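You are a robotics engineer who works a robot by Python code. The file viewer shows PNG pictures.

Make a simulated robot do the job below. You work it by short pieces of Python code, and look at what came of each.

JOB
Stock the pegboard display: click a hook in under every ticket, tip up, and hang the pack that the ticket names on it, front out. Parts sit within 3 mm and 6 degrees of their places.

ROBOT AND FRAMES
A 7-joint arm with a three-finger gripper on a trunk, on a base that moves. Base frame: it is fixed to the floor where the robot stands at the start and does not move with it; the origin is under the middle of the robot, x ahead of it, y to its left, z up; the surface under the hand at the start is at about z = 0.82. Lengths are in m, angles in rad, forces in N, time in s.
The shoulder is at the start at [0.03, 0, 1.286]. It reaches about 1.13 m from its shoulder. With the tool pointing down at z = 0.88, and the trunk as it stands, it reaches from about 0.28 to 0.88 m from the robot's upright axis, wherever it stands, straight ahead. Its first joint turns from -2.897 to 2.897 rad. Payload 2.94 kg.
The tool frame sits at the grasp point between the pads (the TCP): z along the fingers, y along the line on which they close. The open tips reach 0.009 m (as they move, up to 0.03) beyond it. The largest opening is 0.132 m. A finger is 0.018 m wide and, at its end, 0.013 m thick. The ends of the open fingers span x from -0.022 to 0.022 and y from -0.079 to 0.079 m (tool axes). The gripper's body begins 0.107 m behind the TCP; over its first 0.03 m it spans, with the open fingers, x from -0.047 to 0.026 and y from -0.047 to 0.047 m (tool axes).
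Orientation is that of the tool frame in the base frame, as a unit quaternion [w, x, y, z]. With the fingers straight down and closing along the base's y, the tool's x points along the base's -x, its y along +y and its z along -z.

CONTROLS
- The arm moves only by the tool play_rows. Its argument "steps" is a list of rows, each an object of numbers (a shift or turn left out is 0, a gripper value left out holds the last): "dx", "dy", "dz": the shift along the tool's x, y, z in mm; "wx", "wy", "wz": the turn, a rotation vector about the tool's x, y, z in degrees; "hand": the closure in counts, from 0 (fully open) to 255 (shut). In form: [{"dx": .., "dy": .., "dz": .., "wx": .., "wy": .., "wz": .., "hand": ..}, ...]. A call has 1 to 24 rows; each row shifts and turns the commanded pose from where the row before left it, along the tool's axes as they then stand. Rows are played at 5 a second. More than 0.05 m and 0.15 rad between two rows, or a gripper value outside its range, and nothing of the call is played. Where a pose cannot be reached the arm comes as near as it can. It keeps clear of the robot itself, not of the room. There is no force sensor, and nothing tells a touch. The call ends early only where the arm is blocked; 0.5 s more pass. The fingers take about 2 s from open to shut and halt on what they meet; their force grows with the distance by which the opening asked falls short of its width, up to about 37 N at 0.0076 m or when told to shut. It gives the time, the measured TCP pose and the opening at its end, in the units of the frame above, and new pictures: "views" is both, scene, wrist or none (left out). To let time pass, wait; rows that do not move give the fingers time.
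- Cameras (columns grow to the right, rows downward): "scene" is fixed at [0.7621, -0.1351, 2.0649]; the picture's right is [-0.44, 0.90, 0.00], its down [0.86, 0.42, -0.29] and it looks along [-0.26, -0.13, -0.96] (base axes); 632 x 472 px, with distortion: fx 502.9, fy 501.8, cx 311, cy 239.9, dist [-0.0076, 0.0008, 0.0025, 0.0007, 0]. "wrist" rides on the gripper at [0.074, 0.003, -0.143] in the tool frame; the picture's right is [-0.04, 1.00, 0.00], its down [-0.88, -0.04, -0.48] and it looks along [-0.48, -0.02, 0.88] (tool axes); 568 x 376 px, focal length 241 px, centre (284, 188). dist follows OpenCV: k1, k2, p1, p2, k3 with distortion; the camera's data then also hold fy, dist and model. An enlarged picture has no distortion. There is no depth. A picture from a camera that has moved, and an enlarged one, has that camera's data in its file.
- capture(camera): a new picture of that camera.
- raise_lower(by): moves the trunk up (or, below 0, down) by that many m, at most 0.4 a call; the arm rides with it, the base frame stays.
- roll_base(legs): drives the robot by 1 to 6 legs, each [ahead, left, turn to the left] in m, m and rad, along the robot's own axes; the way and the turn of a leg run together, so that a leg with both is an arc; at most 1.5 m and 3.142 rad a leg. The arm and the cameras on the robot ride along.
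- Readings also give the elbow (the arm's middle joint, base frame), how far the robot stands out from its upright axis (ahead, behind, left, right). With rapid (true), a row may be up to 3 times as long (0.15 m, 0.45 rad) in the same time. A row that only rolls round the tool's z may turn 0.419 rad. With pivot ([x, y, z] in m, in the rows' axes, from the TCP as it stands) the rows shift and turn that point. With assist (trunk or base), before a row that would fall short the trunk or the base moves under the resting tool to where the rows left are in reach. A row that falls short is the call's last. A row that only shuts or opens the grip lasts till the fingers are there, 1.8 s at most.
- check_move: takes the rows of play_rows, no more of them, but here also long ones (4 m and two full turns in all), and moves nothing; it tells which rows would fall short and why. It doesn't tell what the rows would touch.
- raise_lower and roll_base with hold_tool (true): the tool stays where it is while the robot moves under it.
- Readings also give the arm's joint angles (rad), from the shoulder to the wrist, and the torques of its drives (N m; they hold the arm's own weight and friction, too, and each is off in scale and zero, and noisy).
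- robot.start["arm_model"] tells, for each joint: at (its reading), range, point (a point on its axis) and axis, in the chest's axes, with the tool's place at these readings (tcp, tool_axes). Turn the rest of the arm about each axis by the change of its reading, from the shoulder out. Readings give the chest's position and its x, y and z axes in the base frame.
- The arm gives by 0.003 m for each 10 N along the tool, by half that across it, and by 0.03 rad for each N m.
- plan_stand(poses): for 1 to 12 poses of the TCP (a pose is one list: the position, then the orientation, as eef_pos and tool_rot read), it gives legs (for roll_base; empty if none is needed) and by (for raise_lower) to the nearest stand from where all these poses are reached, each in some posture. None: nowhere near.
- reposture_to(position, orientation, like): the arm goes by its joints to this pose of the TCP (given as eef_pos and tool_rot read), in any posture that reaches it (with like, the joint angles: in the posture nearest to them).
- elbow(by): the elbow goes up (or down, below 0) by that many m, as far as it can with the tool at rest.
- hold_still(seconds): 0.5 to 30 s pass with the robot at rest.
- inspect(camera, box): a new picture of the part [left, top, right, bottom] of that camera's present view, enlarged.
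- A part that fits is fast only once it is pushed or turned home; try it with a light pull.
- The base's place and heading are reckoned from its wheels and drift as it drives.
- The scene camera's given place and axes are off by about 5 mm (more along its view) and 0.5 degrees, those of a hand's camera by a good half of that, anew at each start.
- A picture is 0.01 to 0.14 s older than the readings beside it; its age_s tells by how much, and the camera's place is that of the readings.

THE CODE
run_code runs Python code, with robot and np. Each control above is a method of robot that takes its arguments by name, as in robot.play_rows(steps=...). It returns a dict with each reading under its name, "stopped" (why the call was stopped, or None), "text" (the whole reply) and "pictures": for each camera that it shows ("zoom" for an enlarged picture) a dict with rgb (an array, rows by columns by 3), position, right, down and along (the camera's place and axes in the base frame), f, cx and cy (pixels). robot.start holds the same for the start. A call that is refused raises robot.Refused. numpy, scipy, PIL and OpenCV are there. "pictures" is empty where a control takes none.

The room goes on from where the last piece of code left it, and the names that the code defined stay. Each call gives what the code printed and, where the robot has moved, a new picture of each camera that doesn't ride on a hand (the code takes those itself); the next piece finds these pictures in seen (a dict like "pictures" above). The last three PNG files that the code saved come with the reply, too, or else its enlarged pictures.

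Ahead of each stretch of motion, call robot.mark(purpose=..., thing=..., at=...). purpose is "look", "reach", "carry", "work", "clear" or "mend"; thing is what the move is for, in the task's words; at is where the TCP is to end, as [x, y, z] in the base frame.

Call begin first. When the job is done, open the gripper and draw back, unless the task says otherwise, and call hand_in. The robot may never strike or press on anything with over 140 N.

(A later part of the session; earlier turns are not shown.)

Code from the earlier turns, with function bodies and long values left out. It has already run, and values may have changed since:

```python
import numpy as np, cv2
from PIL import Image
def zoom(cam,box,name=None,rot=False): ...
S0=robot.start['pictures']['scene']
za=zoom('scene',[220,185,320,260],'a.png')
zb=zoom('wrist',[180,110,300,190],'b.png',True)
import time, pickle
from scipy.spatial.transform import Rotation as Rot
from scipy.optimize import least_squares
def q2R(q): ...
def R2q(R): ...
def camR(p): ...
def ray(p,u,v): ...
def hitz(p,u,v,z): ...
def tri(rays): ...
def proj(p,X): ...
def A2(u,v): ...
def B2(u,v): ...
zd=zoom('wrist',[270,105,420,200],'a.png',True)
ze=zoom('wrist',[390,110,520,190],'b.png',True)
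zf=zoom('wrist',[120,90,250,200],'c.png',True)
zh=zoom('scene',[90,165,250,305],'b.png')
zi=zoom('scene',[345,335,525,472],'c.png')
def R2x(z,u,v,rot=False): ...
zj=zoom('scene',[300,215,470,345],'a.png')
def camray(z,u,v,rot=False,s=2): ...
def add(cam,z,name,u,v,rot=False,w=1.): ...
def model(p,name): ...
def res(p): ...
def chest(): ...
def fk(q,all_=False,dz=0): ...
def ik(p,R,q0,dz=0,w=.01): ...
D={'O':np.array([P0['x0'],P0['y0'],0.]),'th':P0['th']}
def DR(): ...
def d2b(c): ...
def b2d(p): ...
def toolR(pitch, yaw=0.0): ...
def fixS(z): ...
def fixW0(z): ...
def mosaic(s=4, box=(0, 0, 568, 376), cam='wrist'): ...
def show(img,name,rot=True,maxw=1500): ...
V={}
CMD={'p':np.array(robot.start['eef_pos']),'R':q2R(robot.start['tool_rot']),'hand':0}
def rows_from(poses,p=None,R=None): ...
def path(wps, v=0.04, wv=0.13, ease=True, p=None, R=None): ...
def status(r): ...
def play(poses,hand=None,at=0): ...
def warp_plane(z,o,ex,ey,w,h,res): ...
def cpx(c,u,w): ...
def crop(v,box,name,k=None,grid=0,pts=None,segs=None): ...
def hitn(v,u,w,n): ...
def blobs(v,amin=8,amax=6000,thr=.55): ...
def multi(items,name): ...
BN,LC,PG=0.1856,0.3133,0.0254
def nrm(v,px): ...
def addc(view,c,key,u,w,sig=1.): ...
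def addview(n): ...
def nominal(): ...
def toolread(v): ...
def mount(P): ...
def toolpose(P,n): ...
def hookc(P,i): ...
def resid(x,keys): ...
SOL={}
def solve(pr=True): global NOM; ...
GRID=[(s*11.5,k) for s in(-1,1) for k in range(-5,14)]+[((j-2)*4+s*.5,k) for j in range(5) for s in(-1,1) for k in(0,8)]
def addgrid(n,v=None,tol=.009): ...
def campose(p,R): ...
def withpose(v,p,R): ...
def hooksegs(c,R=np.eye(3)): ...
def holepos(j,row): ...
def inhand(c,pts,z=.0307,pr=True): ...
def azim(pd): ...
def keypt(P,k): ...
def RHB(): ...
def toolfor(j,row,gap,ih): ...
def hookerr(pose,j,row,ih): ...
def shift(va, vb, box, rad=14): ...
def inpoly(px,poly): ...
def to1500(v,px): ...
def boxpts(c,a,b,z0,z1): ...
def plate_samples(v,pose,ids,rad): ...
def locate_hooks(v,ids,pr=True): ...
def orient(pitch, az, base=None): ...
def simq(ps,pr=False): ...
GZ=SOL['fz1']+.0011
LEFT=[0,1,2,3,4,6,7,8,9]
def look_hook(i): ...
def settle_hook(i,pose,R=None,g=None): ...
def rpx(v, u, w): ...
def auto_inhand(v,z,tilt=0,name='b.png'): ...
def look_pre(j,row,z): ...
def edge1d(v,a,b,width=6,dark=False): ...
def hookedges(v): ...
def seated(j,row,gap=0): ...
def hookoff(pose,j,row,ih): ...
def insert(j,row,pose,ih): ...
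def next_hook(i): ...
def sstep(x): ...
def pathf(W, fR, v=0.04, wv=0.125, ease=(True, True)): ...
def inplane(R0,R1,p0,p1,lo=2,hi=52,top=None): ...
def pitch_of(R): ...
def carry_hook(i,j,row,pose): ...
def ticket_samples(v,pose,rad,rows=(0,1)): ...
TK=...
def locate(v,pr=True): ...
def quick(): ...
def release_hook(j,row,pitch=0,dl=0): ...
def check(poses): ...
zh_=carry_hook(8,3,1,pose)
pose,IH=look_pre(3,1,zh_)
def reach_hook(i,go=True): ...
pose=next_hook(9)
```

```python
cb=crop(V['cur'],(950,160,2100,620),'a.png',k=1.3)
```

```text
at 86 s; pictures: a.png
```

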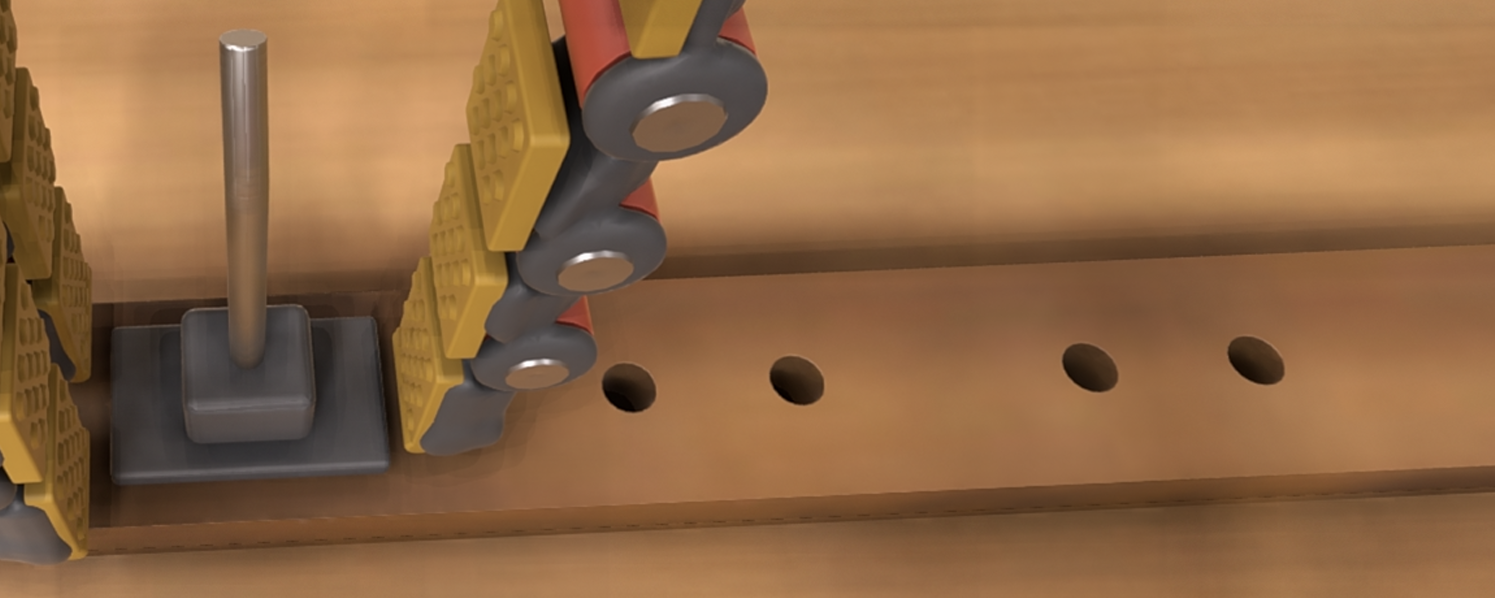

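```python
def pnp(v,c,pts):
    p0,R0=toolread(v); X=d2b(np.array([a for a,b in pts])); U=np.array([nrm(v,cpx(c,*b)) for a,b in pts])
    def f(e):
        o,C=campose(p0+e[:3],R0@Rot.from_rotvec(e[3:]).as_matrix()); cc=(X-o)@C
        return np.r_[((cc[:,:2]/cc[:,2:]-U)*964).ravel(),e[:3]/.0015,e[3:]/.002]
    s=least_squares(f,np.zeros(6),x_scale=.001); e=s.x; print('pnp',s.fun.round(1)); return p0+e[:3],R0@Rot.from_rotvec(e[3:]).as_matrix()
def sh(i,s): return hookc(SOL,i)+[-.0003,s*PG/2,-.003]
K=lambda *k: keypt(SOL,k)
pose=pnp(V['cur'],cb,[(sh(8,1),(629,387)),(sh(8,-1),(797,380)),(sh(7,1),(1090,367)),(sh(7,-1),(1256,360)),(K('tip',9),(244,39)),(K('rb',9),(248,352)),(K('pl',9,(1,1)),(112,328)),(K('pl',9,(1,-1)),(376,317)),(K('pl',9,(-1,1)),(111,474)),(K('pl',9,(-1,-1)),(390,462))])
print('plate in tool mm',(pose[1].T@(d2b(hookc(SOL,9))-pose[0])*1000).round(1))
```

```text
pnp [ 0.4  0.   0.   0.2 -0.1 -0.  -0.4  0.  -0.1  0.2  0.3  0.  -0.5 -0.2  1.  -0.3 -0.7 -0.   0.1  0.  -0.  -0.5  0.6  0.5  0.2 -0.1]
plate in tool mm [-2.6 -0.6 33.5]
at 86 s; pictures: none, as the robot has not moved
```

```python
def locate_hooks(v,ids,pr=True):
    p0,R0=toolread(v); e=np.zeros(6); vv=withpose(v,p0,R0); B=blobs(v); G=np.array([keypt(SOL,('g',)+g) for g in GRID]); Xs=[];xy=[]
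    for b in B:
        X=hitn(vv,b[0],b[1],BN); d=np.linalg.norm(G[:,1:]-X[1:],axis=1); i=d.argmin()
        if d[i]<.006 and X[2]>.83: Xs.append(d2b(G[i])); xy.append(nrm(v,b))
    Hs=np.array([sh(i,s) for i in range(10) if i not in ids for s in(-1,1)]); nb=len(Xs); k=v['f']/964
    for b in blobs(v,thr=.72):
        X=b2d(hitz(vv,b[0],b[1],SOL['zp']-.003)); d=np.linalg.norm(Hs-X,axis=1); i=d.argmin()
        u=proj(vv,d2b(Hs[i]+.004*np.array([[np.cos(a),np.sin(a),0] for a in np.linspace(0,6.28,24)]))); ex=cv2.contourArea(u.astype(np.float32))
        if d[i]<.006 and .8<np.pi*b[2]*b[3]/4/ex<1.2: Xs.append(d2b(Hs[i])); xy.append(nrm(v,b))
    Xs=np.array(Xs).reshape(-1,3); xy=np.array(xy).reshape(-1,2)
    for rad in (20*k,8*k,5*k):
        S=plate_samples(v,(p0+e[:3],R0@Rot.from_rotvec(e[3:]).as_matrix()),ids,rad); X=np.array([s[0] for s in S]); N=np.array([s[1] for s in S]); U=np.array([s[2] for s in S])
        def f(e):
            o,C=campose(p0+e[:3],R0@Rot.from_rotvec(e[3:]).as_matrix()); c=(X-o)@C; cb=(Xs-o)@C
            return np.r_[((c[:,:2]/c[:,2:]-U)*N).sum(1)*964/1.5,((cb[:,:2]/cb[:,2:]-xy)*964/.5).ravel(),e[:3]/.001,e[3:]/.002]
        s=least_squares(f,e,x_scale=.001,loss='soft_l1',f_scale=.7); e=s.x
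    p,R=p0+e[:3],R0@Rot.from_rotvec(e[3:]).as_matrix(); v['pose']=(p,R)
    if pr: print('hooks: edges',len(S),'blobs',nb,'strip holes',len(Xs)-nb,'median px',np.median(np.abs(s.fun[:len(S)])*1.5).round(2),'vs reading',(e*1000).round(1),'tcp',b2d(p),'vs cmd(d)',((p-CMD['p'])@DR()*1000).round(1),Rot.from_matrix(CMD['R'].T@R).as_rotvec(degrees=True).round(2))
    return p,R
p2=locate_hooks(V['cur'],LEFT); print(((p2[0]-pose[0])@DR()*1000).round(2))
CMD['p'],CMD['R']=pose; g=d2b(hookc(SOL,9)+[0,0,GZ+.0003])
play([[g,toolR(90),None],[g,toolR(90),None]]); pose=look_hook(9)
```

```text
hooks: edges 17 blobs 0 strip holes 5 median px 0.32 vs reading [ 0.4 -1.   1.  -0.2  0.1  2.6] tcp [-0.0012  0.628   0.87  ] vs cmd(d) [-2.   0.5  3.8] [0.02 0.15 0.24]
[ 0.48 -0.14  0.18]
t 87.0 stopped None tcp(d) [0.0015 0.6283 0.8649] err tool mm [-0.7  0.9  1.5] rot deg [0.01 0.11 0.14] grip 0.044
   q [-0.192, 0.693, 0.45, 1.681, 0.009, 0.316, 0.396] tau [-0.22, -32.07, -19.77, -4.63, 0.02, -0.29, 0.07]
hooks: edges 19 blobs 0 strip holes 5 median px 0.3 vs reading [-0.9 -0.9  0.8 -0.4  0.3  2.2] tcp [0.0008 0.6273 0.8658] vs cmd(d) [ 0.  -0.2 -0.6] [0.04 0.2  0.25]
plate in tool mm [-0.1  0.2 29.5]
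at 87 s; pictures: scene, a.png
```

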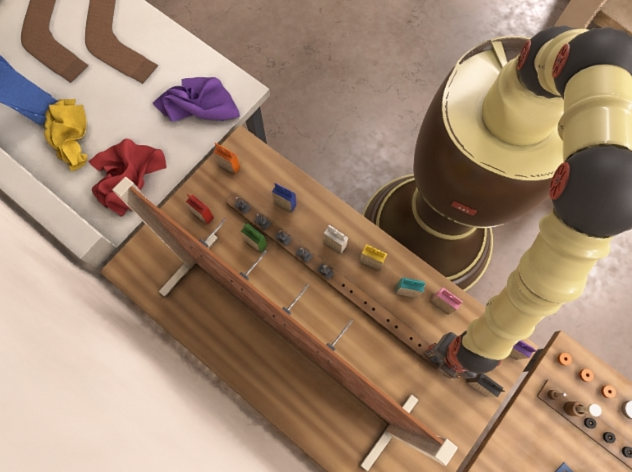

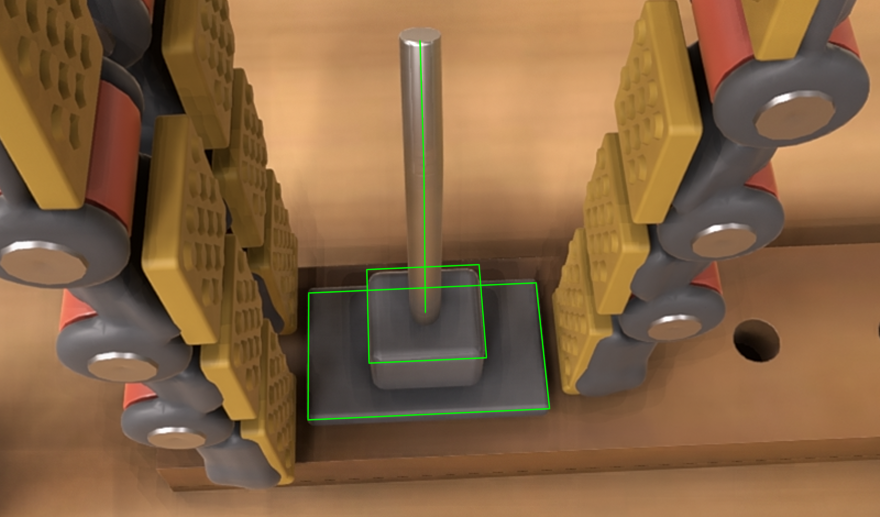

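```python
V['g9']=mosaic(3); V['g9']['pose']=pose
zh_=carry_hook(9,4,1,pose); pose,IH=look_pre(4,1,zh_); show(V['g9'],'a.png',maxw=1000)
```

```text
t 89.2 stopped None tcp(d) [0.0013 0.6275 0.8663] err tool mm [-0.6  0.1  0.1] rot deg [ 0.22 -0.14  0.25] grip 0.018
   q [-0.194, 0.689, 0.45, 1.682, -0.009, 0.314, 0.415] tau [0.27, -29.65, -18.33, -4.05, 0.04, -0.12, 0.04]
rows 20 max joint step [0.04 0.09 0.05 0.09 0.12 0.16 0.09] end [-0.05  0.3   0.75  1.98  0.27 -1.46 -0.03  0.  ]
t 93.7 stopped None tcp(d) [0.1345 0.5183 1.1708] err tool mm [ 1.2  1.8 -0.5] rot deg [-0.02 -0.34 -0.13] grip 0.018
   q [-0.061, 0.236, 0.841, 1.923, 0.274, -1.442, -0.038] tau [0.28, -23.92, -20.01, -5.24, -0.08, -2.76, 0.07]
locate edges 40 blobs 6 med px 0.31 vs reading [-2.3 -0.4  0.6 -0.1 -0.7  2.4] tcp [0.1326 0.5176 1.1712] vs cmd(d) [-2.5  1.1 -0.8] [-0.01 -0.28  0.04]
edge shifts [ 3.2 -2.2  0.   0.3 -0.1]
in hand mm [-0.11  0.03 29.53] deg [-0.31 -0.27  0.08] [ 0.1 -0.  -0.1  0.   0.  -0.5  0.1]
hook: gap 20.5, left 1.1, up -0.4 mm rot(n,l,z) deg [ 0.12 -0.55  0.32]
at 94 s; pictures: scene, b.png, a.png
```

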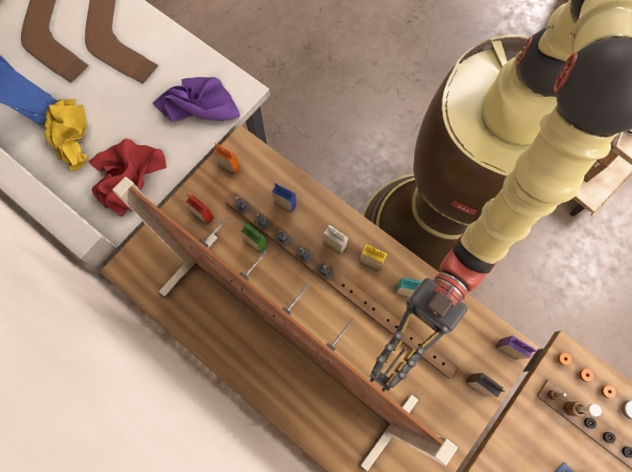

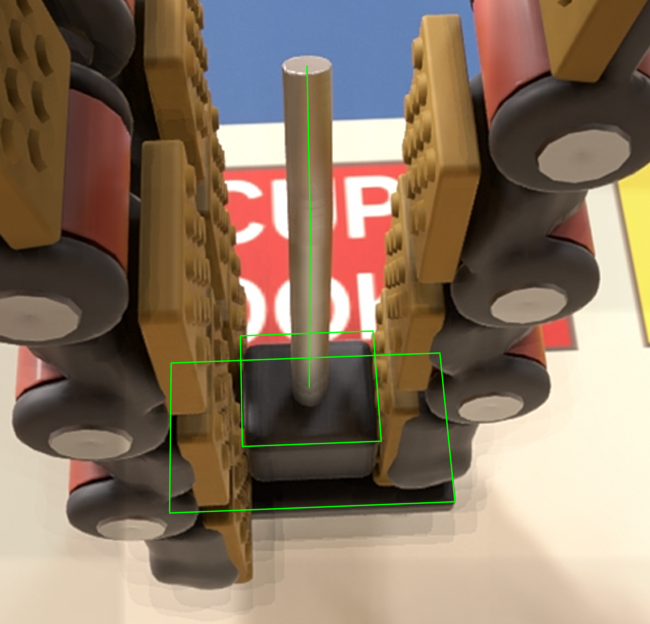

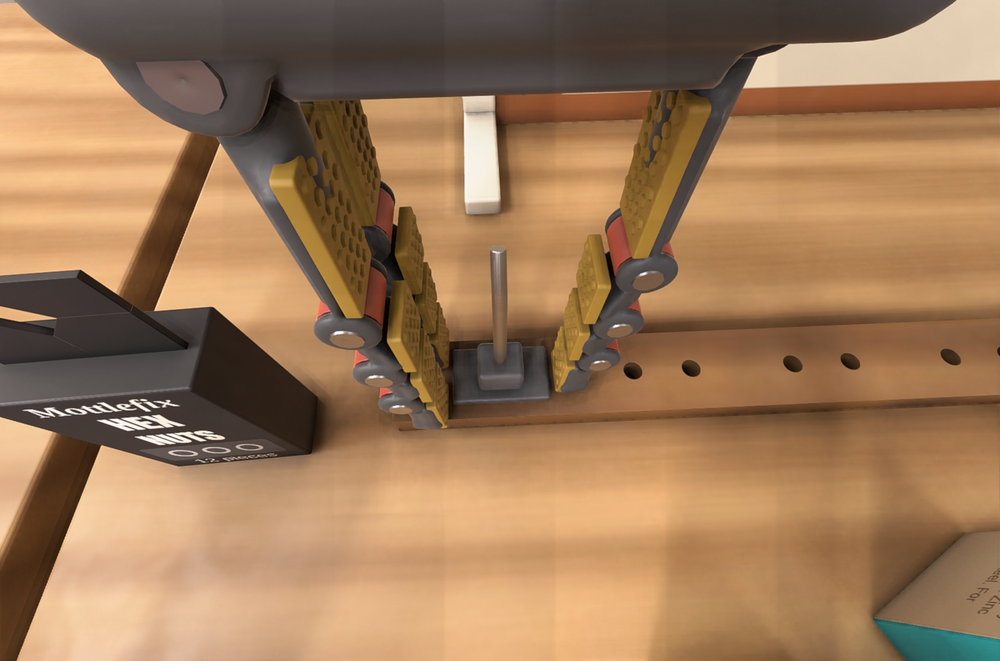

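```python
insert(4,1,pose,IH)
pickle.dump((SOL,D,CMD,TK),open('state.pkl','wb'))
show(V['h5'],'/tmp/x.png')
ca=crop(V['h5'],(200,1100,1400,1504),'a.png',k=1.2)
cb=crop(V['h5'],(1380,520,2272,1400),'b.png',k=1.2)
cc=crop(V['g9'],(0,430,620,830),'c.png',k=2)
```

```text
t 94.8 stopped None tcp(d) [0.1415 0.5177 1.1735] err tool mm [-1.5  1.1  1.4] rot deg [-0.33  0.21  0.03] grip 0.018
   q [-0.056, 0.218, 0.853, 1.899, 0.269, -1.401, -0.044] tau [0.27, -23.64, -20.27, -5.81, -0.03, -2.87, 0.07]
locate edges 36 blobs 5 med px 0.26 vs reading [-1.1 -0.4 -1.3  1.2 -0.3  2.4] tcp [0.141  0.5172 1.1714] vs cmd(d) [ 1.   0.6 -0.6] [-0.3   0.17  0.16]
hook: gap 12.0, left 0.8, up -0.5 mm rot(n,l,z) deg [0.16 0.17 0.29]
t 96.4 stopped None tcp(d) [0.1526 0.5165 1.1736] err tool mm [ -1.5  -0.2 -14.5] rot deg [-0.01 -0.16 -0.42] grip 0.018
   q [-0.044, 0.253, 0.843, 1.852, 0.265, -1.381, -0.058] tau [3.21, -25.68, -28.05, -15.95, 0.49, -1.76, 0.03]
locate edges 31 blobs 2 med px 0.25 vs reading [-1.6 -0.1 -0.8 -0.9  0.1  1.6] tcp [0.1515 0.5166 1.1716] vs cmd(d) [-15.6  -0.   -0.4] [-0.05 -0.16 -0.31]
hook: gap 1.6, left 0.0, up -0.2 mm rot(n,l,z) deg [-0.31 -0.15  0.05]
t 97.3 stopped None tcp(d) [0.1526 0.5166 1.1736] err tool mm [-1.6  0.   4.4] rot deg [ 0.16 -0.16 -0.42] grip 0.018
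   q [-0.052, 0.232, 0.852, 1.874, 0.272, -1.395, -0.056] tau [0.61, -24.07, -18.53, -3.94, 0.34, -2.67, 0.08]
locate edges 31 blobs 2 med px 0.25 vs reading [-1.6 -0.  -0.8 -1.1  0.   2.3] tcp [0.1515 0.5167 1.1716] vs cmd(d) [ 3.3  0.1 -0.4] [ 0.05 -0.15 -0.24]
hook: gap 1.6, left 0.0, up -0.1 mm rot(n,l,z) deg [-0.24 -0.15 -0.04]
at 97 s; pictures: scene, a.png, b.png, c.png
```

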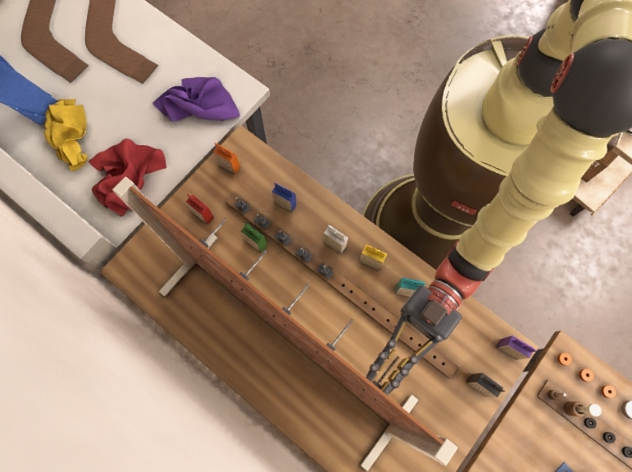

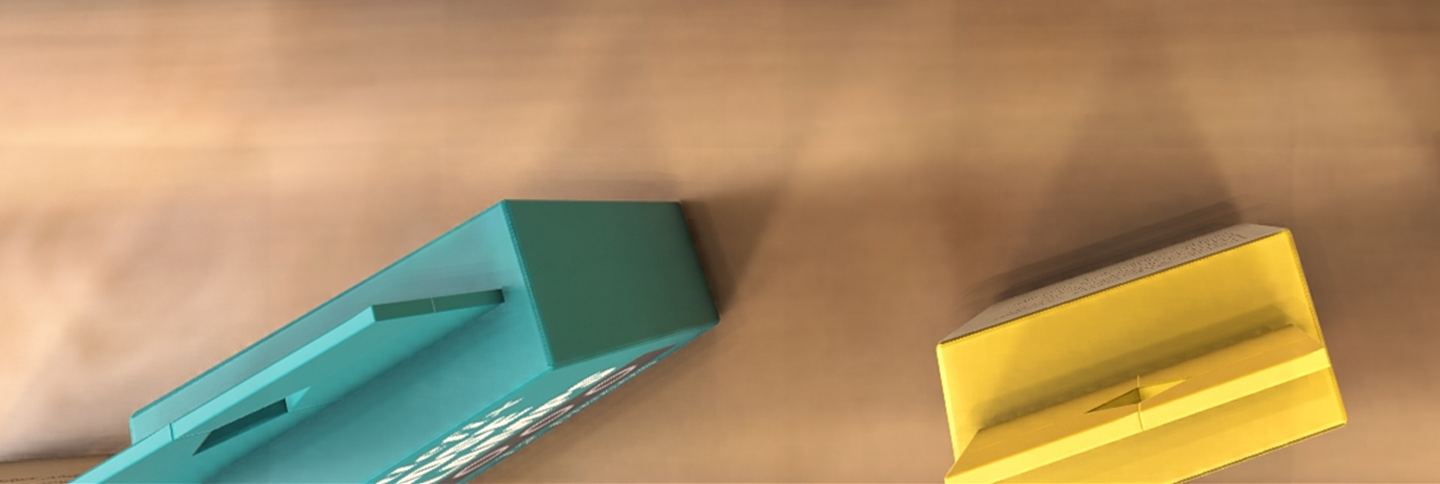

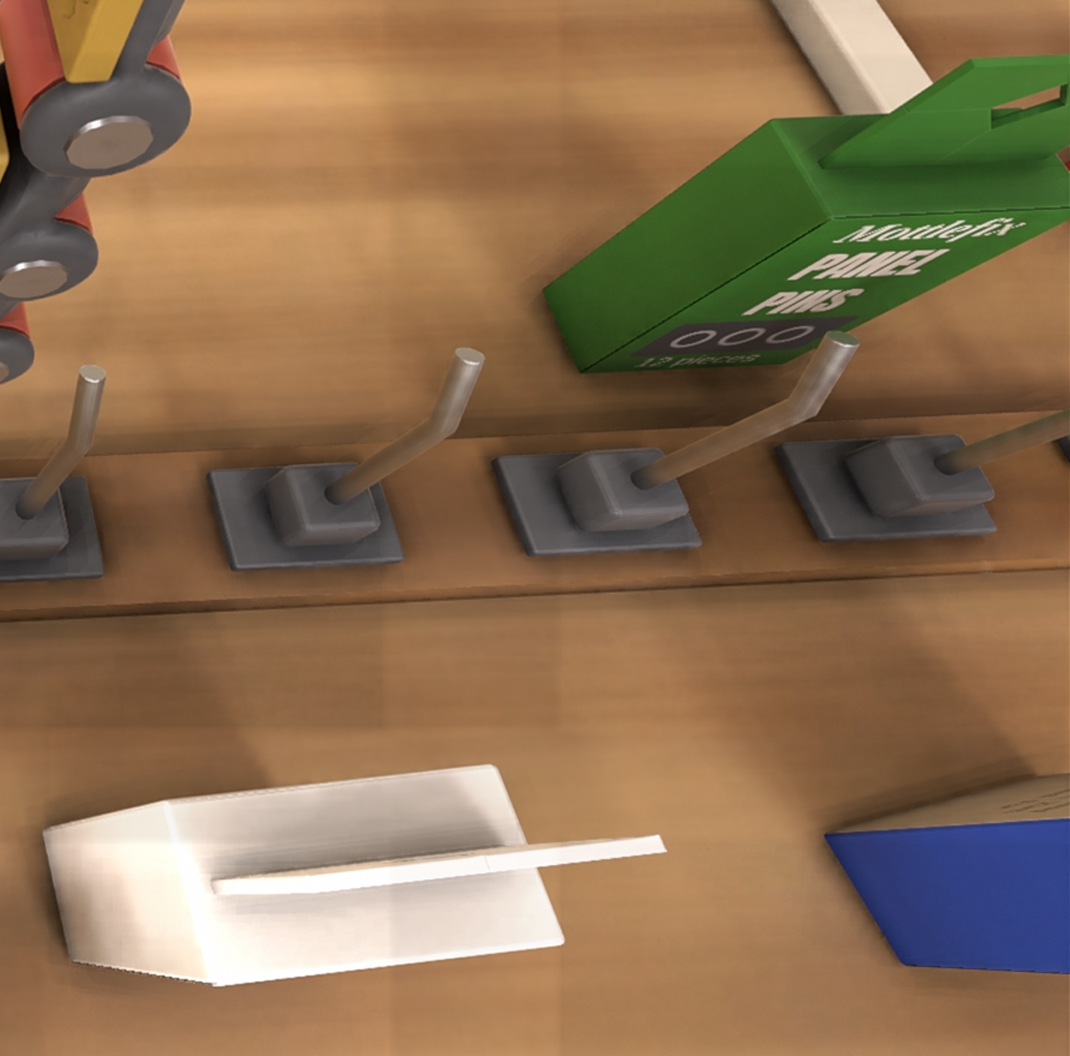

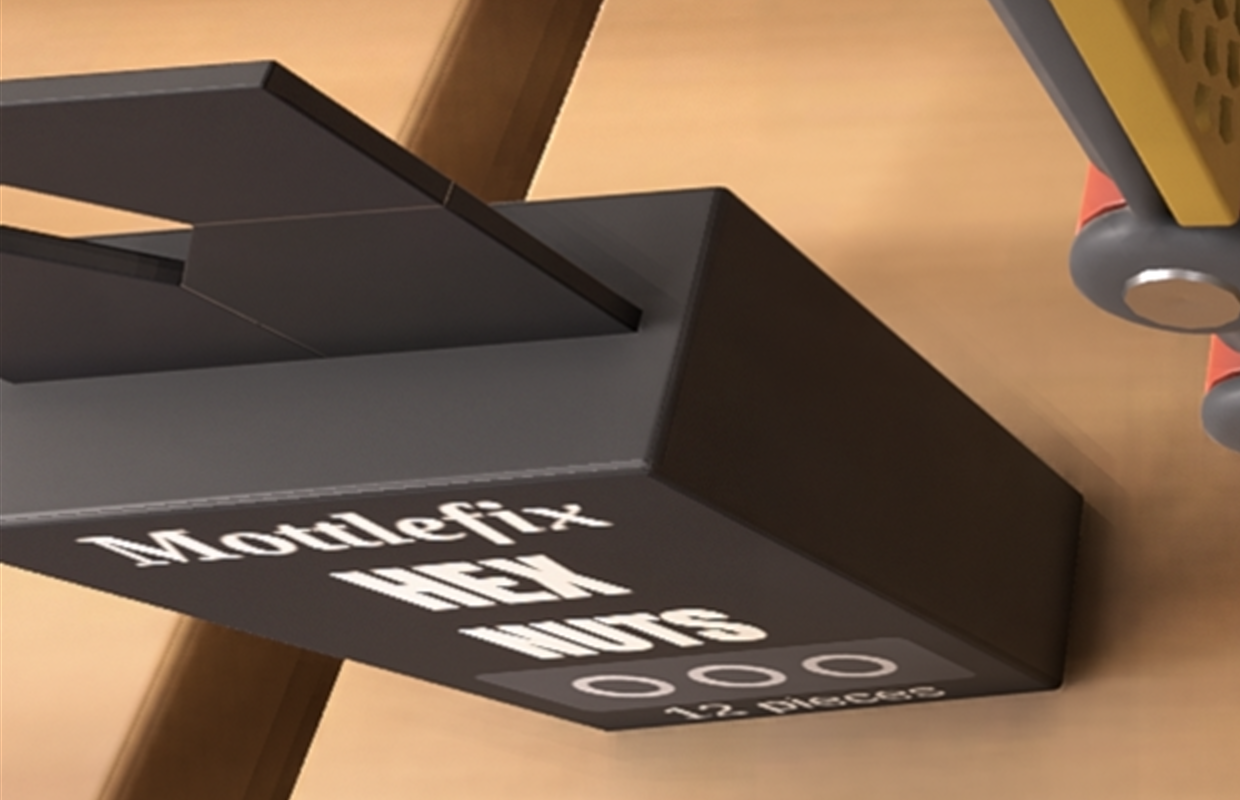

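```python
CAMS={'s':(S0['position']+[SOL['s0'],SOL['s1'],SOL['s2']],camR(S0)@Rot.from_rotvec([SOL['s3'],SOL['s4'],SOL['s5']]).as_matrix()),
      'start':campose(*toolpose(SOL,'start')),'h5':campose(*toolpose(SOL,'h5')),'g9':campose(*V['g9']['pose'])}
PO=[]
def pc(cam,c,pack,d,sig=1.):
    for k,uv in d.items(): PO.append((cam,pack,k,nrm(c[0],cpx(c,*uv)),964/sig))
def pz(cam,z,pack,d,rot=False):
    for k,uv in d.items(): PO.append((cam,pack,k,camray(z,*uv,rot),z['f']*.7))
# keys: level (B bottom, T box top, U tab top, V tab base) + f/b + l/r ; H hole corners on the front (r,l,d,u)
pc('h5',ca,'teal',dict(Tbr=(505,200),Tfr=(553,367),Bbr=(679,202),Bfr=(719,319),Tbl=(131,414),Ubr=(373,306),Ufr=(374,320),Vbr=(502,289),Vfr=(503,303)),1.5)
pc('h5',ca,'yellow',dict(Tbr=(1288,231),Tfr=(1347,424),Tbl=(937,346),Ubr=(1326,348),Ufr=(1329,367),Ubl=(945,478)),1.5)
pc('h5',cb,'green',dict(Tbl=(774,119),Tfl=(833,218),Bbl=(543,291),Bfl=(582,372),Ubl=(971,60),Vfl=(823,165)),1.5)
pc('h5',cb,'white',dict(Tbr=(494,765),Tfr=(564,943),Tfl=(215,985),Tbl=(163,801),Bbl=(43,831),Bfl=(72,960),Ubr=(660,836),Ufr=(666,852)),1.5)
pc('h5',cb,'blue',dict(Bbl=(825,834),Bfl=(905,964)),1.5)
pc('g9',cc,'black',dict(Tbr=(722,187),Tfr=(650,468),Bbr=(1083,495),Bfr=(1061,686),Bfl=(608,730),Ubr=(274,61),Ufr=(265,83),Vfr=(637,330),Vbr=(641,311),Hr=(193,227),Hd=(182,286),Mfr=(446,204)),1.5)
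pz('s',za,'blue',dict(Tbr=(654,82),Tbl=(891,208),Tfl=(953,108),Bbl=(906,343),Bbr=(682,224),Bfl=(966,246)))
pz('s',za,'green',dict(Tbr=(265,576),Tbl=(481,741),Tfl=(561,649),Tfr=(348,485),Bbl=(516,851),Bfl=(595,762)))
pz('s',zj,'white',dict(Tbr=(188,131),Tbl=(319,223),Tfl=(363,164),Bbl=(310,281)))
pz('s',zj,'yellow',dict(Tbr=(466,279),Tbl=(616,347),Bbr=(447,338),Bbl=(587,400)))
pz('s',zj,'teal',dict(Tbr=(743,528),Tbl=(911,557),Tfr=(754,452),Bbr=(705,569),Bbl=(862,601)))
pz('s',zj,'pink',dict(Tbr=(1010,583),Tbl=(1148,688),Tfr=(1052,526),Bbr=(960,622),Bbl=(1091,722)))
pz('s',zi,'black',dict(Tbr=(919,324),Tbl=(1063,428),Tfr=(958,261),Bbr=(849,327),Bfr=(882,269),Bbl=(983,426)))
pz('s',zi,'purple',dict(Tbr=(1133,69),Tfr=(1165,4),Bbr=(1052,88),Bfr=(1081,28),Bbl=(1191,170)))
pz('s',zh,'red',dict(Tbr=(737,245),Tbl=(845,336),Tfl=(890,286),Tfr=(782,200),Bbl=(887,403),Bfl=(929,356)))
pz('s',zh,'orange',dict(Bbl=(1071,67),Bfl=(1106,18)))
pz('start',zf,'orange',dict(Tbl=(711,523),Tfl=(725,611),Tfr=(884,601),Bbl=(626,574),Bfl=(636,636)),True)
pz('start',zf,'red',dict(Bfl=(522,259),Bfr=(651,279),Bbl=(521,208)),True)
pz('start',zf,'blue',dict(Bfl=(152,585),Bfr=(289,586),Tbl=(176,470),Tbr=(327,471)),True)
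pz('start',zf,'green',dict(Bfl=(150,265),Bfr=(277,283)),True)
pz('start',zb,'green',dict(Hl=(638,113),Hr=(681,116),Hu=(662,103),Hd=(658,126)),True)
pz('start',ze,'purple',dict(Tbr=(358,345),Tfr=(326,426),Tfl=(141,419),Bbr=(529,425),Bfr=(501,500),Bfl=(335,495)),True)
pz('start',ze,'pink',dict(Tfl=(761,478),Tfr=(945,503),Bfr=(1057,573),Bbr=(1086,495)),True)
pz('start',zd,'white',dict(Bfl=(851,563),Bfr=(998,577)),True)
pz('start',zd,'yellow',dict(Bfl=(571,587),Bfr=(721,580),Tfl=(518,530),Tfr=(688,521)),True)
pz('start',zd,'teal',dict(Bfr=(430,494),Bfl=(283,541),Tbr=(350,365)),True)
PK=dict(a=.012,b=.0275,h=.078,tb=.024,ht=.112,tt=.001,hz=.097,hy=.008,hv=.008,zt=.8236)
PACK=dict(orange=[-.09,-.1,0],blue=[-.085,.09,0],green=[.05,.088,0],white=[-.075,.25,0],purple=[-.1,.78,0],red=[.06,-.07,0],yellow=[-.095,.35,.2],teal=[-.08,.48,.4],pink=[-.09,.58,0],black=[0,.76,0])
def ppt(k,M):
    if k[0]=='H': return np.array([-M['tt'],{'l':1,'r':-1}.get(k[1],0)*M['hy'],M['hz']+{'u':1,'d':-1}.get(k[1],0)*M['hv']])
    sx=-1 if k[1]=='f' else 1; sy=1 if k[2]=='l' else -1
    return np.array({'B':(sx*M['a'],sy*M['b'],0),'T':(sx*M['a'],sy*M['b'],M['h']),'U':(sx*M['tt'],sy*M['tb'],M['ht']),'V':(sx*M['tt'],sy*M['tb'],M['h']),'M':(sx*M['tt'],sy*M['tb'],M['hz'])}[k[0]])
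def f(x):
    M=dict(zip(PK,x)); P=dict(zip(PACK,x[len(PK):].reshape(-1,3))); r=[]
    for cam,pk,k,xy,w in PO:
        X=d2b(np.array([P[pk][0],P[pk][1],M['zt']])+Rot.from_euler('z',P[pk][2]).apply(ppt(k,M))); o,C=CAMS[cam]; c=(X-o)@C; r+=list((c[:2]/c[2]-xy)*w)
    return np.array(r)
s=least_squares(f,np.r_[list(PK.values()),np.ravel(list(PACK.values()))],x_scale=.001,loss='soft_l1')
PK=dict(zip(PK,map(float,s.x))); PACK=dict(zip(PACK,s.x[len(PK):].reshape(-1,3)))
print({k:round(v,4) for k,v in PK.items()})
for k,p in PACK.items(): print(k,p[:2],round(np.degrees(p[2]),1))
e=np.linalg.norm(s.fun.reshape(-1,2),axis=1); print(np.median(e),[(PO[i][:3],round(e[i],1)) for i in np.argsort(-e)[:6]])
for n,uv in (('table edge',(204,597)),): print(n,b2d(CAMS['start'][0]+(lambda d:d*(PK['zt']-CAMS['start'][0][2])/d[2])(CAMS['start'][1]@np.r_[camray(ze,*uv,True),1])))
```

```text
{'a': 0.0125, 'b': 0.0275, 'h': 0.079, 'tb': 0.0237, 'ht': 0.1131, 'tt': 0.0009, 'hz': 0.0989, 'hy': 0.0071, 'hv': 0.0072, 'zt': 0.8199}
orange [-0.0684 -0.1124] 7.9
blue [-0.0794  0.0774] 9.3
green [0.0526 0.088 ] 0.6
white [-0.0735  0.2499] 3.1
purple [-0.1302  0.746 ] 7.9
red [ 0.0816 -0.0718] -0.3
yellow [-0.096   0.3513] 12.9
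teal [-0.0914  0.4678] 27.4
pink [-0.1195  0.5557] 1.4
black [-0.0137  0.7372] 2.8
0.6022950341241434 [(('start', 'orange', 'Tfl'), np.float64(4.9)), (('h5', 'green', 'Vfl'), np.float64(2.5)), (('s', 'pink', 'Bbr'), np.float64(2.2)), (('h5', 'white', 'Tbl'), np.float64(2.1)), (('start', 'green', 'Hr'), np.float64(1.7)), (('g9', 'black', 'Tfr'), np.float64(1.7))]
table edge [-0.1838  0.795   0.8199]
at 97 s; pictures: none, as the robot has not moved
```

```python
def boxcloud(lo,hi,st=.007):
    g=[np.linspace(a,b,max(2,int(np.ceil((b-a)/st))+1)) for a,b in zip(lo,hi)]; P=np.stack(np.meshgrid(*g,indexing='ij'),-1).reshape(-1,3)
    return P[(np.isclose(P,lo)|np.isclose(P,hi)).any(1)]
def tipz(gap): return .0287-.063*(1-np.sqrt(1-((gap/2-.0195)/.063)**2))
def handcloud(gap):
    t=tipz(gap); g=gap/2; parts={}
    parts['tips']=np.vstack([boxcloud((-.022,g,t-.018),(.022,g+.013,t),.005),boxcloud((-.009,-g-.013,t-.018),(.009,-g,t),.005)])
    F=[boxcloud((-.024,g,t-.072),(.024,g+.021,t-.018)),boxcloud((-.011,-g-.021,t-.072),(.011,-g,t-.018))]
    for u in np.linspace(0,1,8):
        y=g+.01+(.03-g-.01)*u; z=t-.068+(-.107-t+.068)*u
        F+=[boxcloud((-.024,y-.01,z-.002),(.024,y+.01,z+.002)),boxcloud((-.011,-y-.01,z-.002),(.011,-y+.01,z+.002))]
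    parts['fingers']=np.vstack(F)
    parts['body']=np.vstack([boxcloud((-.027,-.048,-.17),(.028,.048,-.105)),boxcloud((-.048,-.018,-.15),(-.026,.018,-.107))])
    parts['camera']=boxcloud((.03,-.02,-.165),(.09,.026,-.122))
    a=np.linspace(0,6.283,28,endpoint=False); C=[np.c_[.048*np.cos(a),.048*np.sin(a),np.full(28,z)] for z in np.arange(-.15,-.27,-.01)]
    C+=[np.c_[.052*np.cos(b)*np.cos(a),.052*np.cos(b)*np.sin(a),np.full(28,-.268-.052*np.sin(b))] for b in np.linspace(-.3,1.5,8)]
    parts['wrist']=np.vstack(C); return parts
HUNG={}; INB=[(j,1) for j in range(5)]; ONTABLE=list(PACK)
def packboxes(c,yaw):
    M=PK; return [(np.array(c)+[0,0,M['h']/2],(M['a'],M['b'],M['h']/2),yaw),(np.array(c)+[0,0,(M['h']+M['ht'])/2],(M['tt'],M['tb'],(M['ht']-M['h'])/2),yaw)]
def obstacles(skip=()):
    O={'board':[((BN+.01,LC,1.07),(.01,.31,.25),0)],'table':[((.1,.32,.77),(.285,.5,.05),0)],'strip':[((.001,.313,.826),(.018,.36,.007),0)],
       'posts':[((BN+.012,LC+s*.32,1.07),(.024,.013,.26),0) for s in(-1,1)]+[((.2,LC+s*.32,.826),(.1,.013,.007),0) for s in(-1,1)]}
    for i in LEFT:
        c=hookc(SOL,i); O['hook%d'%i]=[(c+[0,0,.006],(.0115,.02,.009),0),(c+[.0035,0,.037],(.0065,.003,.037),0)]
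    for j,row in INB:
        c=holepos(j,row); O['set%d%d'%(j,row)]=[(c-[.01,0,0],(.01,.009,.008),0),(c+[-.04,0,.0035],(.038,.003,.0065),0)]
    for k in ONTABLE: O[k]=packboxes([*PACK[k][:2],PK['zt']],PACK[k][2])
    for k,c in HUNG.items(): O[k]=packboxes(c,0)
    return {k:v for k,v in O.items() if k not in skip}
def sdf(P,b):
    c,h,y=b; q=np.abs((P-c)@Rot.from_euler('z',y).as_matrix())-h; return np.linalg.norm(np.clip(q,0,None),axis=1)+np.minimum(q.max(1),0)
def clearance(ps,gap,skip=(),held=None,lim=.03,start=True):
    parts=handcloud(gap)
    if held is not None: parts['held']=held
    O=obstacles(skip); best={}; seq=[]
    prev=(CMD['p'],CMD['R']) if start else ps[0]
    for i,x in enumerate(ps):
        seq+=[(i,(prev[0]+x[0])/2,Rot.from_matrix([prev[1],x[1]]).mean().as_matrix()),(i,x[0],x[1])]; prev=x
    for i,p,R in seq:
        for n,P in parts.items():
            W=b2d(P@R.T+p); ctr=W.mean(0); rad=np.linalg.norm(W-ctr,axis=1).max()
            for k,bs in O.items():
                for b in bs:
                    if sdf(ctr[None],b)[0]>rad+lim: continue
                    d=sdf(W,b).min()
                    if d<lim and d<best.get((n,k),(9,))[0]: best[(n,k)]=(d,i)
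    print('clear:',', '.join('%s-%s %.0f@%d'%(*k,d*1000,i) for k,(d,i) in sorted(best.items(),key=lambda t:t[1][0])[:10]))
    return best
TILT=10.
def grasp_low(i):
    R=toolR(90+TILT); z=DR().T@R[:,2]; blk=hookc(SOL,i)+[0,0,.009]
    tip=blk+z*(.006/-z[2]); return tip-z*SOL['fz1'],R
def ih_low():
    g,R=grasp_low(0); return R.T@(d2b(hookc(SOL,0))-d2b(g)),R.T@DR()
print(ih_low()[0])
def hookcloud(ih): return np.vstack([boxcloud((-.0115,-.02,-.003),(.0115,.02,0),.005),boxcloud((-.003,-.016,-.013),(.003,.016,0),.005)])@ih[1].T+ih[0]
def plan_reach_low(i,p=None,R=None):
    p=CMD['p'] if p is None else p; R=CMD['R'] if R is None else R
    c=b2d(p); g,Rg=grasp_low(i); g=g+[-.002,0,0]; dl=g[1]-c[1]; p0=pitch_of(R); up=c[2]>1.1
    W=[[*c,p0],[.05,c[1]+.55*dl,1.115 if up else 1.045,36],[.02,c[1]+.9*dl,1.035 if up else 1.03,62],[*(g+[-.004,0,.092]),96],[*(g+[0,0,.045]),100],[*(g+[0,0,.006]),100]]
    ps=pathf(W,inplane(R,Rg,p0,100,top=(84,100))); ps.append([ps[-1][0],ps[-1][1],None]); return ps
def plan_carry_low(i,j,g=None,R=None):
    if g is None: g,R=grasp_low(i)
    ih=ih_low(); e,Re=toolfor(j,0,.018,ih); ed=b2d(e); dl=ed[1]-g[1]
    ps=[[d2b(g+[0,0,dz]),R,None] for dz in (.004,.014)]
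    W=[[*(g+[0,0,.014]),100],[*(g+[0,0,.05]),99.5],[*(g+[-.003,0,.1]),92],[.02,g[1]+.2*dl,1.03,62],[.065,g[1]+.75*dl,1.025,35],[*(ed+[-.018,0,.008]),13],[*ed,TILT]]
    ps+=pathf(W,inplane(R,Re,100,TILT,lo=13,hi=56,top=(84,99)),ease=(False,True)); ps.append([e,Re,None]); return ps
def plan_release_low(p,R):
    c=b2d(p); return path([(d2b(c+[-.022,0,.006]),R),(d2b(c+[-.068,0,.05]),toolR(TILT+10))],v=.035,p=p,R=R)
sv=(list(LEFT),list(INB)); p,R=d2b(b2d(CMD['p'])+[-.085,0,-.01]),toolR(7)
for i in (4,3,2,1,0):
    print('--- hook',i); ps=plan_reach_low(i,p,R); clearance(ps,.044,skip=('hook%d'%i,'strip','table'),start=False); simq(ps)
    LEFT.remove(i); ps=plan_carry_low(i,i); p,R=toolfor(i,0,.001,ih_low()); clearance(ps[3:]+[[p,R]],.018,skip=('board',),held=hookcloud(ih_low()),start=False); simq(ps)
    INB.append((i,0)); ps=plan_release_low(p,R); clearance(ps,.044,skip=('board',),start=False); p,R=ps[-1][:2]
LEFT[:],INB[:]=sv
```

```text
[-0.0016 -0.      0.0315]
--- hook 4
clear: fingers-hook3 12@16, tips-set41 13@0, tips-hook3 15@16, wrist-set21 16@15, tips-set31 28@1
rows 18 max joint step [0.12 0.13 0.17 0.08 0.19 0.16 0.21] end [ 0.47  0.78  0.31  1.7  -0.08  0.52 -0.18  0.  ]
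clear: camera-teal 29@12
rows 18 max joint step [0.08 0.13 0.06 0.14 0.11 0.18 0.15] end [-0.06  0.58  1.    1.61  0.26 -1.44  0.01  0.  ]
clear: tips-set40 13@0, fingers-set40 19@0, camera-teal 29@1
--- hook 3
clear: wrist-set11 7@15, fingers-hook2 12@16, tips-hook2 15@16, tips-set40 21@0
rows 18 max joint step [0.1  0.11 0.09 0.13 0.15 0.2  0.19] end [ 0.58  0.69  0.54  1.48 -0.11  0.59 -0.28  0.  ]
clear: camera-teal 15@12
rows 18 max joint step [0.05 0.13 0.07 0.14 0.13 0.19 0.17] end [ 0.22  0.59  0.98  1.65 -0.01 -1.48  0.    0.  ]
clear: camera-teal 11@1, tips-set30 13@0, fingers-set30 19@0
--- hook 2
clear: fingers-hook1 12@16, wrist-set01 12@15, tips-hook1 15@16, tips-set30 20@0, fingers-green 21@16, tips-green 30@15
rows 18 max joint step [0.09 0.1  0.05 0.08 0.12 0.17 0.16] end [ 0.69  0.79  0.42  1.46 -0.13  0.63 -0.37  0.  ]
clear: camera-white 20@13, camera-yellow 20@13
rows 19 max joint step [0.04 0.12 0.06 0.13 0.13 0.18 0.17] end [ 0.5   0.57  1.01  1.59 -0.29 -1.43 -0.01  0.  ]
clear: tips-set20 13@0, camera-yellow 18@1, fingers-set20 19@0, camera-white 20@1
--- hook 1
clear: fingers-green 8@15, fingers-hook0 12@15, tips-hook0 15@15, tips-green 17@15, tips-set20 20@0, wrist-set01 20@14
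rows 17 max joint step [0.07 0.11 0.05 0.09 0.12 0.18 0.17] end [ 0.79  0.85  0.4   1.35 -0.14  0.69 -0.46  0.  ]
clear: camera-white 9@13, wrist-white 29@15, tips-green 29@0, fingers-green 30@0
rows 19 max joint step [0.03 0.12 0.05 0.12 0.12 0.18 0.17] end [ 0.73  0.66  0.88  1.58 -0.53 -1.38  0.01  0.  ]
clear: camera-white 5@1, tips-set10 13@0, fingers-set10 19@0
--- hook 0
clear: tips-set10 19@0, fingers-green 21@15
rows 17 max joint step [0.04 0.1  0.11 0.1  0.18 0.18 0.23] end [ 0.87  0.95  0.3   1.26 -0.15  0.77 -0.55  0.  ]
clear: camera-blue 12@14, camera-green 26@17
rows 20 max joint step [0.03 0.12 0.18 0.11 0.21 0.18 0.26] end [ 0.92  0.71  0.85  1.44 -0.74 -1.29  0.1   0.  ]
clear: camera-blue 9@1, tips-set00 13@0, fingers-set00 19@0
at 97 s; pictures: none, as the robot has not moved
```

```python
z=zoom('scene',[365,240,505,400],'a.png'); zz=dict(z); zz['position']=CAMS['s'][0]; zz['right'],zz['down'],zz['along']=CAMS['s'][1].T
p,R=V['cur']['pose']; im=np.array(Image.open('a.png'))
for n,P in handcloud(.018).items():
    if n in('camera','wrist'):
        for u in proj(zz,P@R.T+p)*2+.5: cv2.circle(im,(int(u[0]),int(u[1])),1,(0,255,0) if n=='wrist' else (0,0,255),-1)
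Image.fromarray(im).save('a.png')
```

```text
at 97 s; pictures: a.png
```

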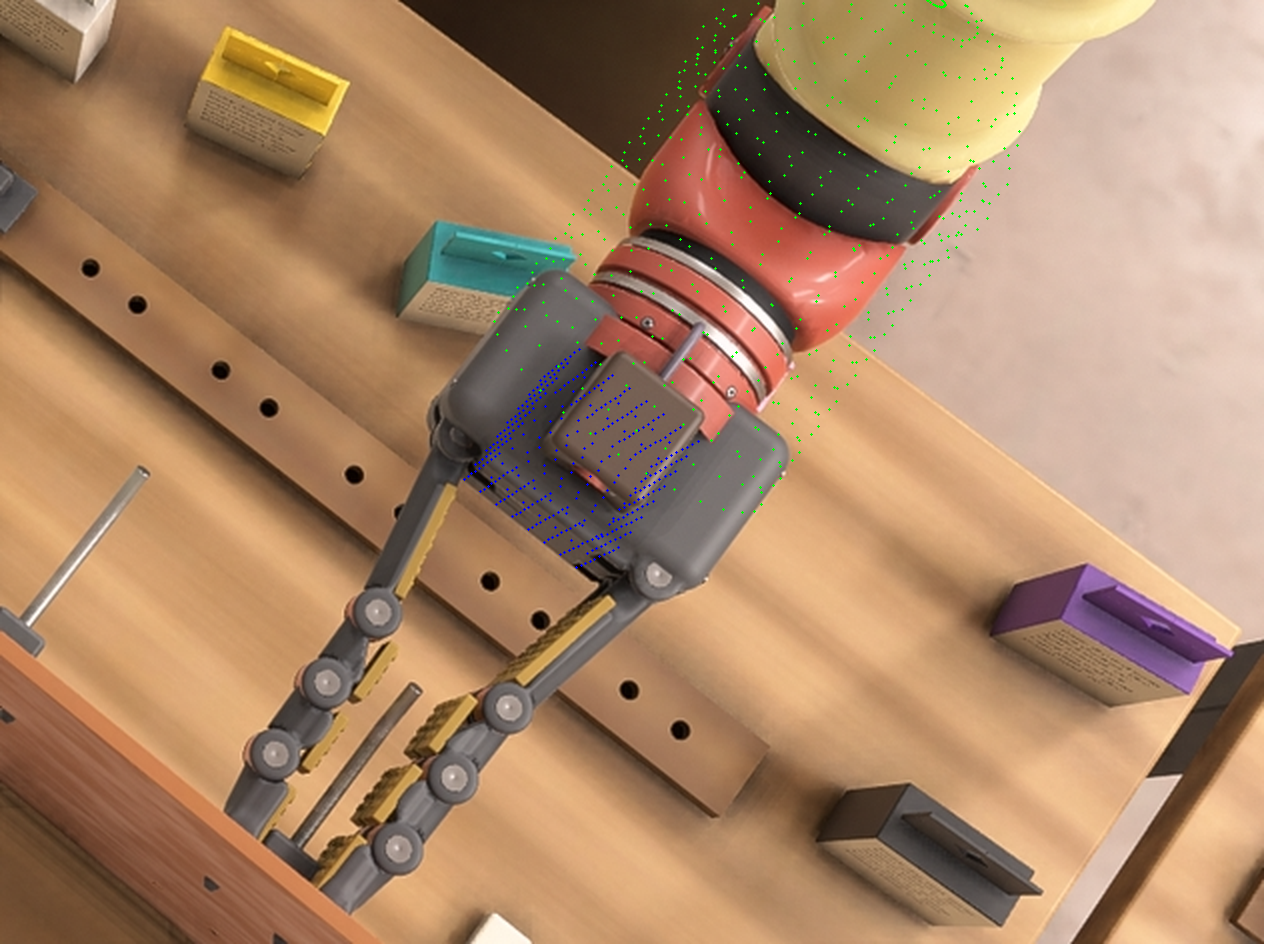

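```python
_hc=handcloud
def handcloud(gap):
    P=_hc(gap); P['wrist']=P['wrist']*[.88,.88,1]; return P
TILT=8.
def plan_reach_low(i,p=None,R=None):
    p=CMD['p'] if p is None else p; R=CMD['R'] if R is None else R
    c=b2d(p); g,Rg=grasp_low(i); g=g+[-.002,0,0]; dl=g[1]-c[1]; p0=pitch_of(R); up=c[2]>1.1; P=90+TILT
    W=[[*c,p0],[.05,c[1]+.55*dl,1.115 if up else 1.05,38],[.02,c[1]+.9*dl,1.035 if up else 1.03,62],[*(g+[-.002,0,.092]),P-5],[*(g+[0,0,.035]),P],[*(g+[0,0,.006]),P]]
    ps=pathf(W,inplane(R,Rg,p0,P,top=(82,P))); ps.append([ps[-1][0],ps[-1][1],None]); return ps
def plan_carry_low(i,j,g=None,R=None):
    if g is None: g,R=grasp_low(i)
    ih=ih_low(); e,Re=toolfor(j,0,.018,ih); ed=b2d(e); dl=ed[1]-g[1]; P=90+TILT
    ps=[[d2b(g+[0,0,dz]),R,None] for dz in (.004,.014)]
    W=[[*(g+[0,0,.014]),P],[*(g+[0,0,.04]),P-.5],[*(g+[-.002,0,.1]),P-8],[.025,g[1]+.2*dl,1.03,62],[.08,g[1]+.75*dl,1.025,35],[*(ed+[-.009,0,.010]),TILT+5],[*ed,TILT]]
    ps+=pathf(W,inplane(R,Re,P,TILT,lo=13,hi=56,top=(82,P-1)),ease=(False,True)); ps.append([e,Re,None]); return ps
def plan_release_low(p,R):
    c=b2d(p); return path([(d2b(c+[-.014,0,.018]),R),(d2b(c+[-.055,0,.06]),toolR(TILT+12))],v=.035,p=p,R=R)
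sv=(list(LEFT),list(INB)); p,R=d2b(b2d(CMD['p'])+[-.085,0,-.01]),toolR(7)
for i in (4,3,2,1,0):
    print('--- hook',i); ps=plan_reach_low(i,p,R); clearance(ps,.044,skip=('hook%d'%i,'strip','table'),start=False)
    LEFT.remove(i); ps=plan_carry_low(i,i); p,R=toolfor(i,0,.001,ih_low()); clearance(ps[3:]+[[p,R]],.018,skip=('board',),held=hookcloud(ih_low()),start=False)
    INB.append((i,0)); ps=plan_release_low(p,R); clearance(ps,.044,skip=('board',),start=False); p,R=ps[-1][:2]
LEFT[:],INB[:]=sv
```

```text
--- hook 4
clear: fingers-hook3 12@15, tips-set41 13@1, tips-hook3 15@15, tips-set31 29@1, fingers-set41 30@1
clear: 
clear: tips-set40 13@0, fingers-set40 19@0
--- hook 3
clear: fingers-hook2 12@15, tips-hook2 15@15, wrist-set11 25@14, tips-set40 27@0
clear: camera-teal 23@12
clear: tips-set30 13@0, fingers-set30 19@0, camera-teal 28@1
--- hook 2
clear: fingers-hook1 12@15, tips-hook1 15@15, fingers-green 23@15, tips-set30 26@0, wrist-set01 30@14
clear: camera-white 25@13, wrist-yellow 29@15, camera-yellow 30@12
clear: tips-set20 13@0, fingers-set20 19@0
--- hook 1
clear: fingers-green 10@15, fingers-hook0 12@15, tips-hook0 15@15, tips-green 17@14, tips-set20 26@0
clear: camera-white 13@13, wrist-white 27@15, tips-green 28@0, fingers-green 30@0
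clear: tips-set10 13@0, fingers-set10 19@0, camera-white 22@1
--- hook 0
clear: fingers-green 21@15, tips-set10 25@0
clear: camera-blue 21@13, camera-green 23@16, body-green 27@16, wrist-blue 27@15, fingers-green 29@15
clear: tips-set00 13@0, fingers-set00 19@0, camera-blue 28@1
at 97 s; pictures: none, as the robot has not moved
```

```python
def next_low(i):
    ps=plan_reach_low(i); clearance(ps,.044,skip=('hook%d'%i,'strip','table')); check(ps); g,Rg=grasp_low(i)
    robot.mark(purpose='reach',thing='hook',at=[float(x) for x in d2b(g)]); play(ps)
    pose=look_hook(i); pose=settle_hook(i,pose,Rg,d2b(g+[0,0,.0002])); print('want',ih_low()[0]*1000); return pose
release_hook(4,1); pose=next_low(4)
```

```text
t 99.7 stopped None tcp(d) [0.064  0.516  1.1624] err tool mm [-0.5 -0.6  0.7] rot deg [ 0.2  -0.05 -0.56] grip 0.0442
   q [-0.122, 0.086, 0.881, 2.087, 0.34, -1.37, -0.037] tau [-0.6, -20.55, -18.49, -4.08, 0.13, -2.85, 0.09]
clear: fingers-hook3 12@15, tips-set41 13@1, tips-hook3 15@15, tips-set31 29@1, fingers-set41 30@1
t 104.5 stopped None tcp(d) [0.004  0.277  0.8738] err tool mm [-1.8 -1.1 -0.3] rot deg [0.03 0.07 0.17] grip 0.0442
   q [0.468, 0.721, 0.394, 1.677, -0.079, 0.478, -0.182] tau [-0.39, -31.38, -19.8, -5.3, 0.05, 0.22, 0.06]
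hooks: edges 103 blobs 0 strip holes 4 median px 0.29 vs reading [ 0.1 -1.   0.5  1.   0.2 -1.1] tcp [0.0047 0.2761 0.8749] vs cmd(d) [ 2.5 -2.   1.1] [0.16 0.03 0.11]
plate in tool mm [-1.8  2.1 38.7]
t 105.3 stopped None tcp(d) [0.0029 0.2781 0.8678] err tool mm [1.2 0.  0.3] rot deg [ 0.02 -0.05  0.17] grip 0.0442
   q [0.464, 0.73, 0.4, 1.676, -0.079, 0.466, -0.178] tau [0.0, -32.07, -19.26, -4.56, 0.1, 0.08, 0.01]
hooks: edges 93 blobs 0 strip holes 4 median px 0.35 vs reading [ 0.4  0.1  1.   1.5  0.2 -1.4] tcp [0.004  0.2784 0.8683] vs cmd(d) [-0.1  0.3  0.3] [ 0.15 -0.03  0.09]
plate in tool mm [-1.4 -0.2 32. ]
want [-1.2526 -0.     31.566 ]
at 105 s; pictures: scene, a.png
```

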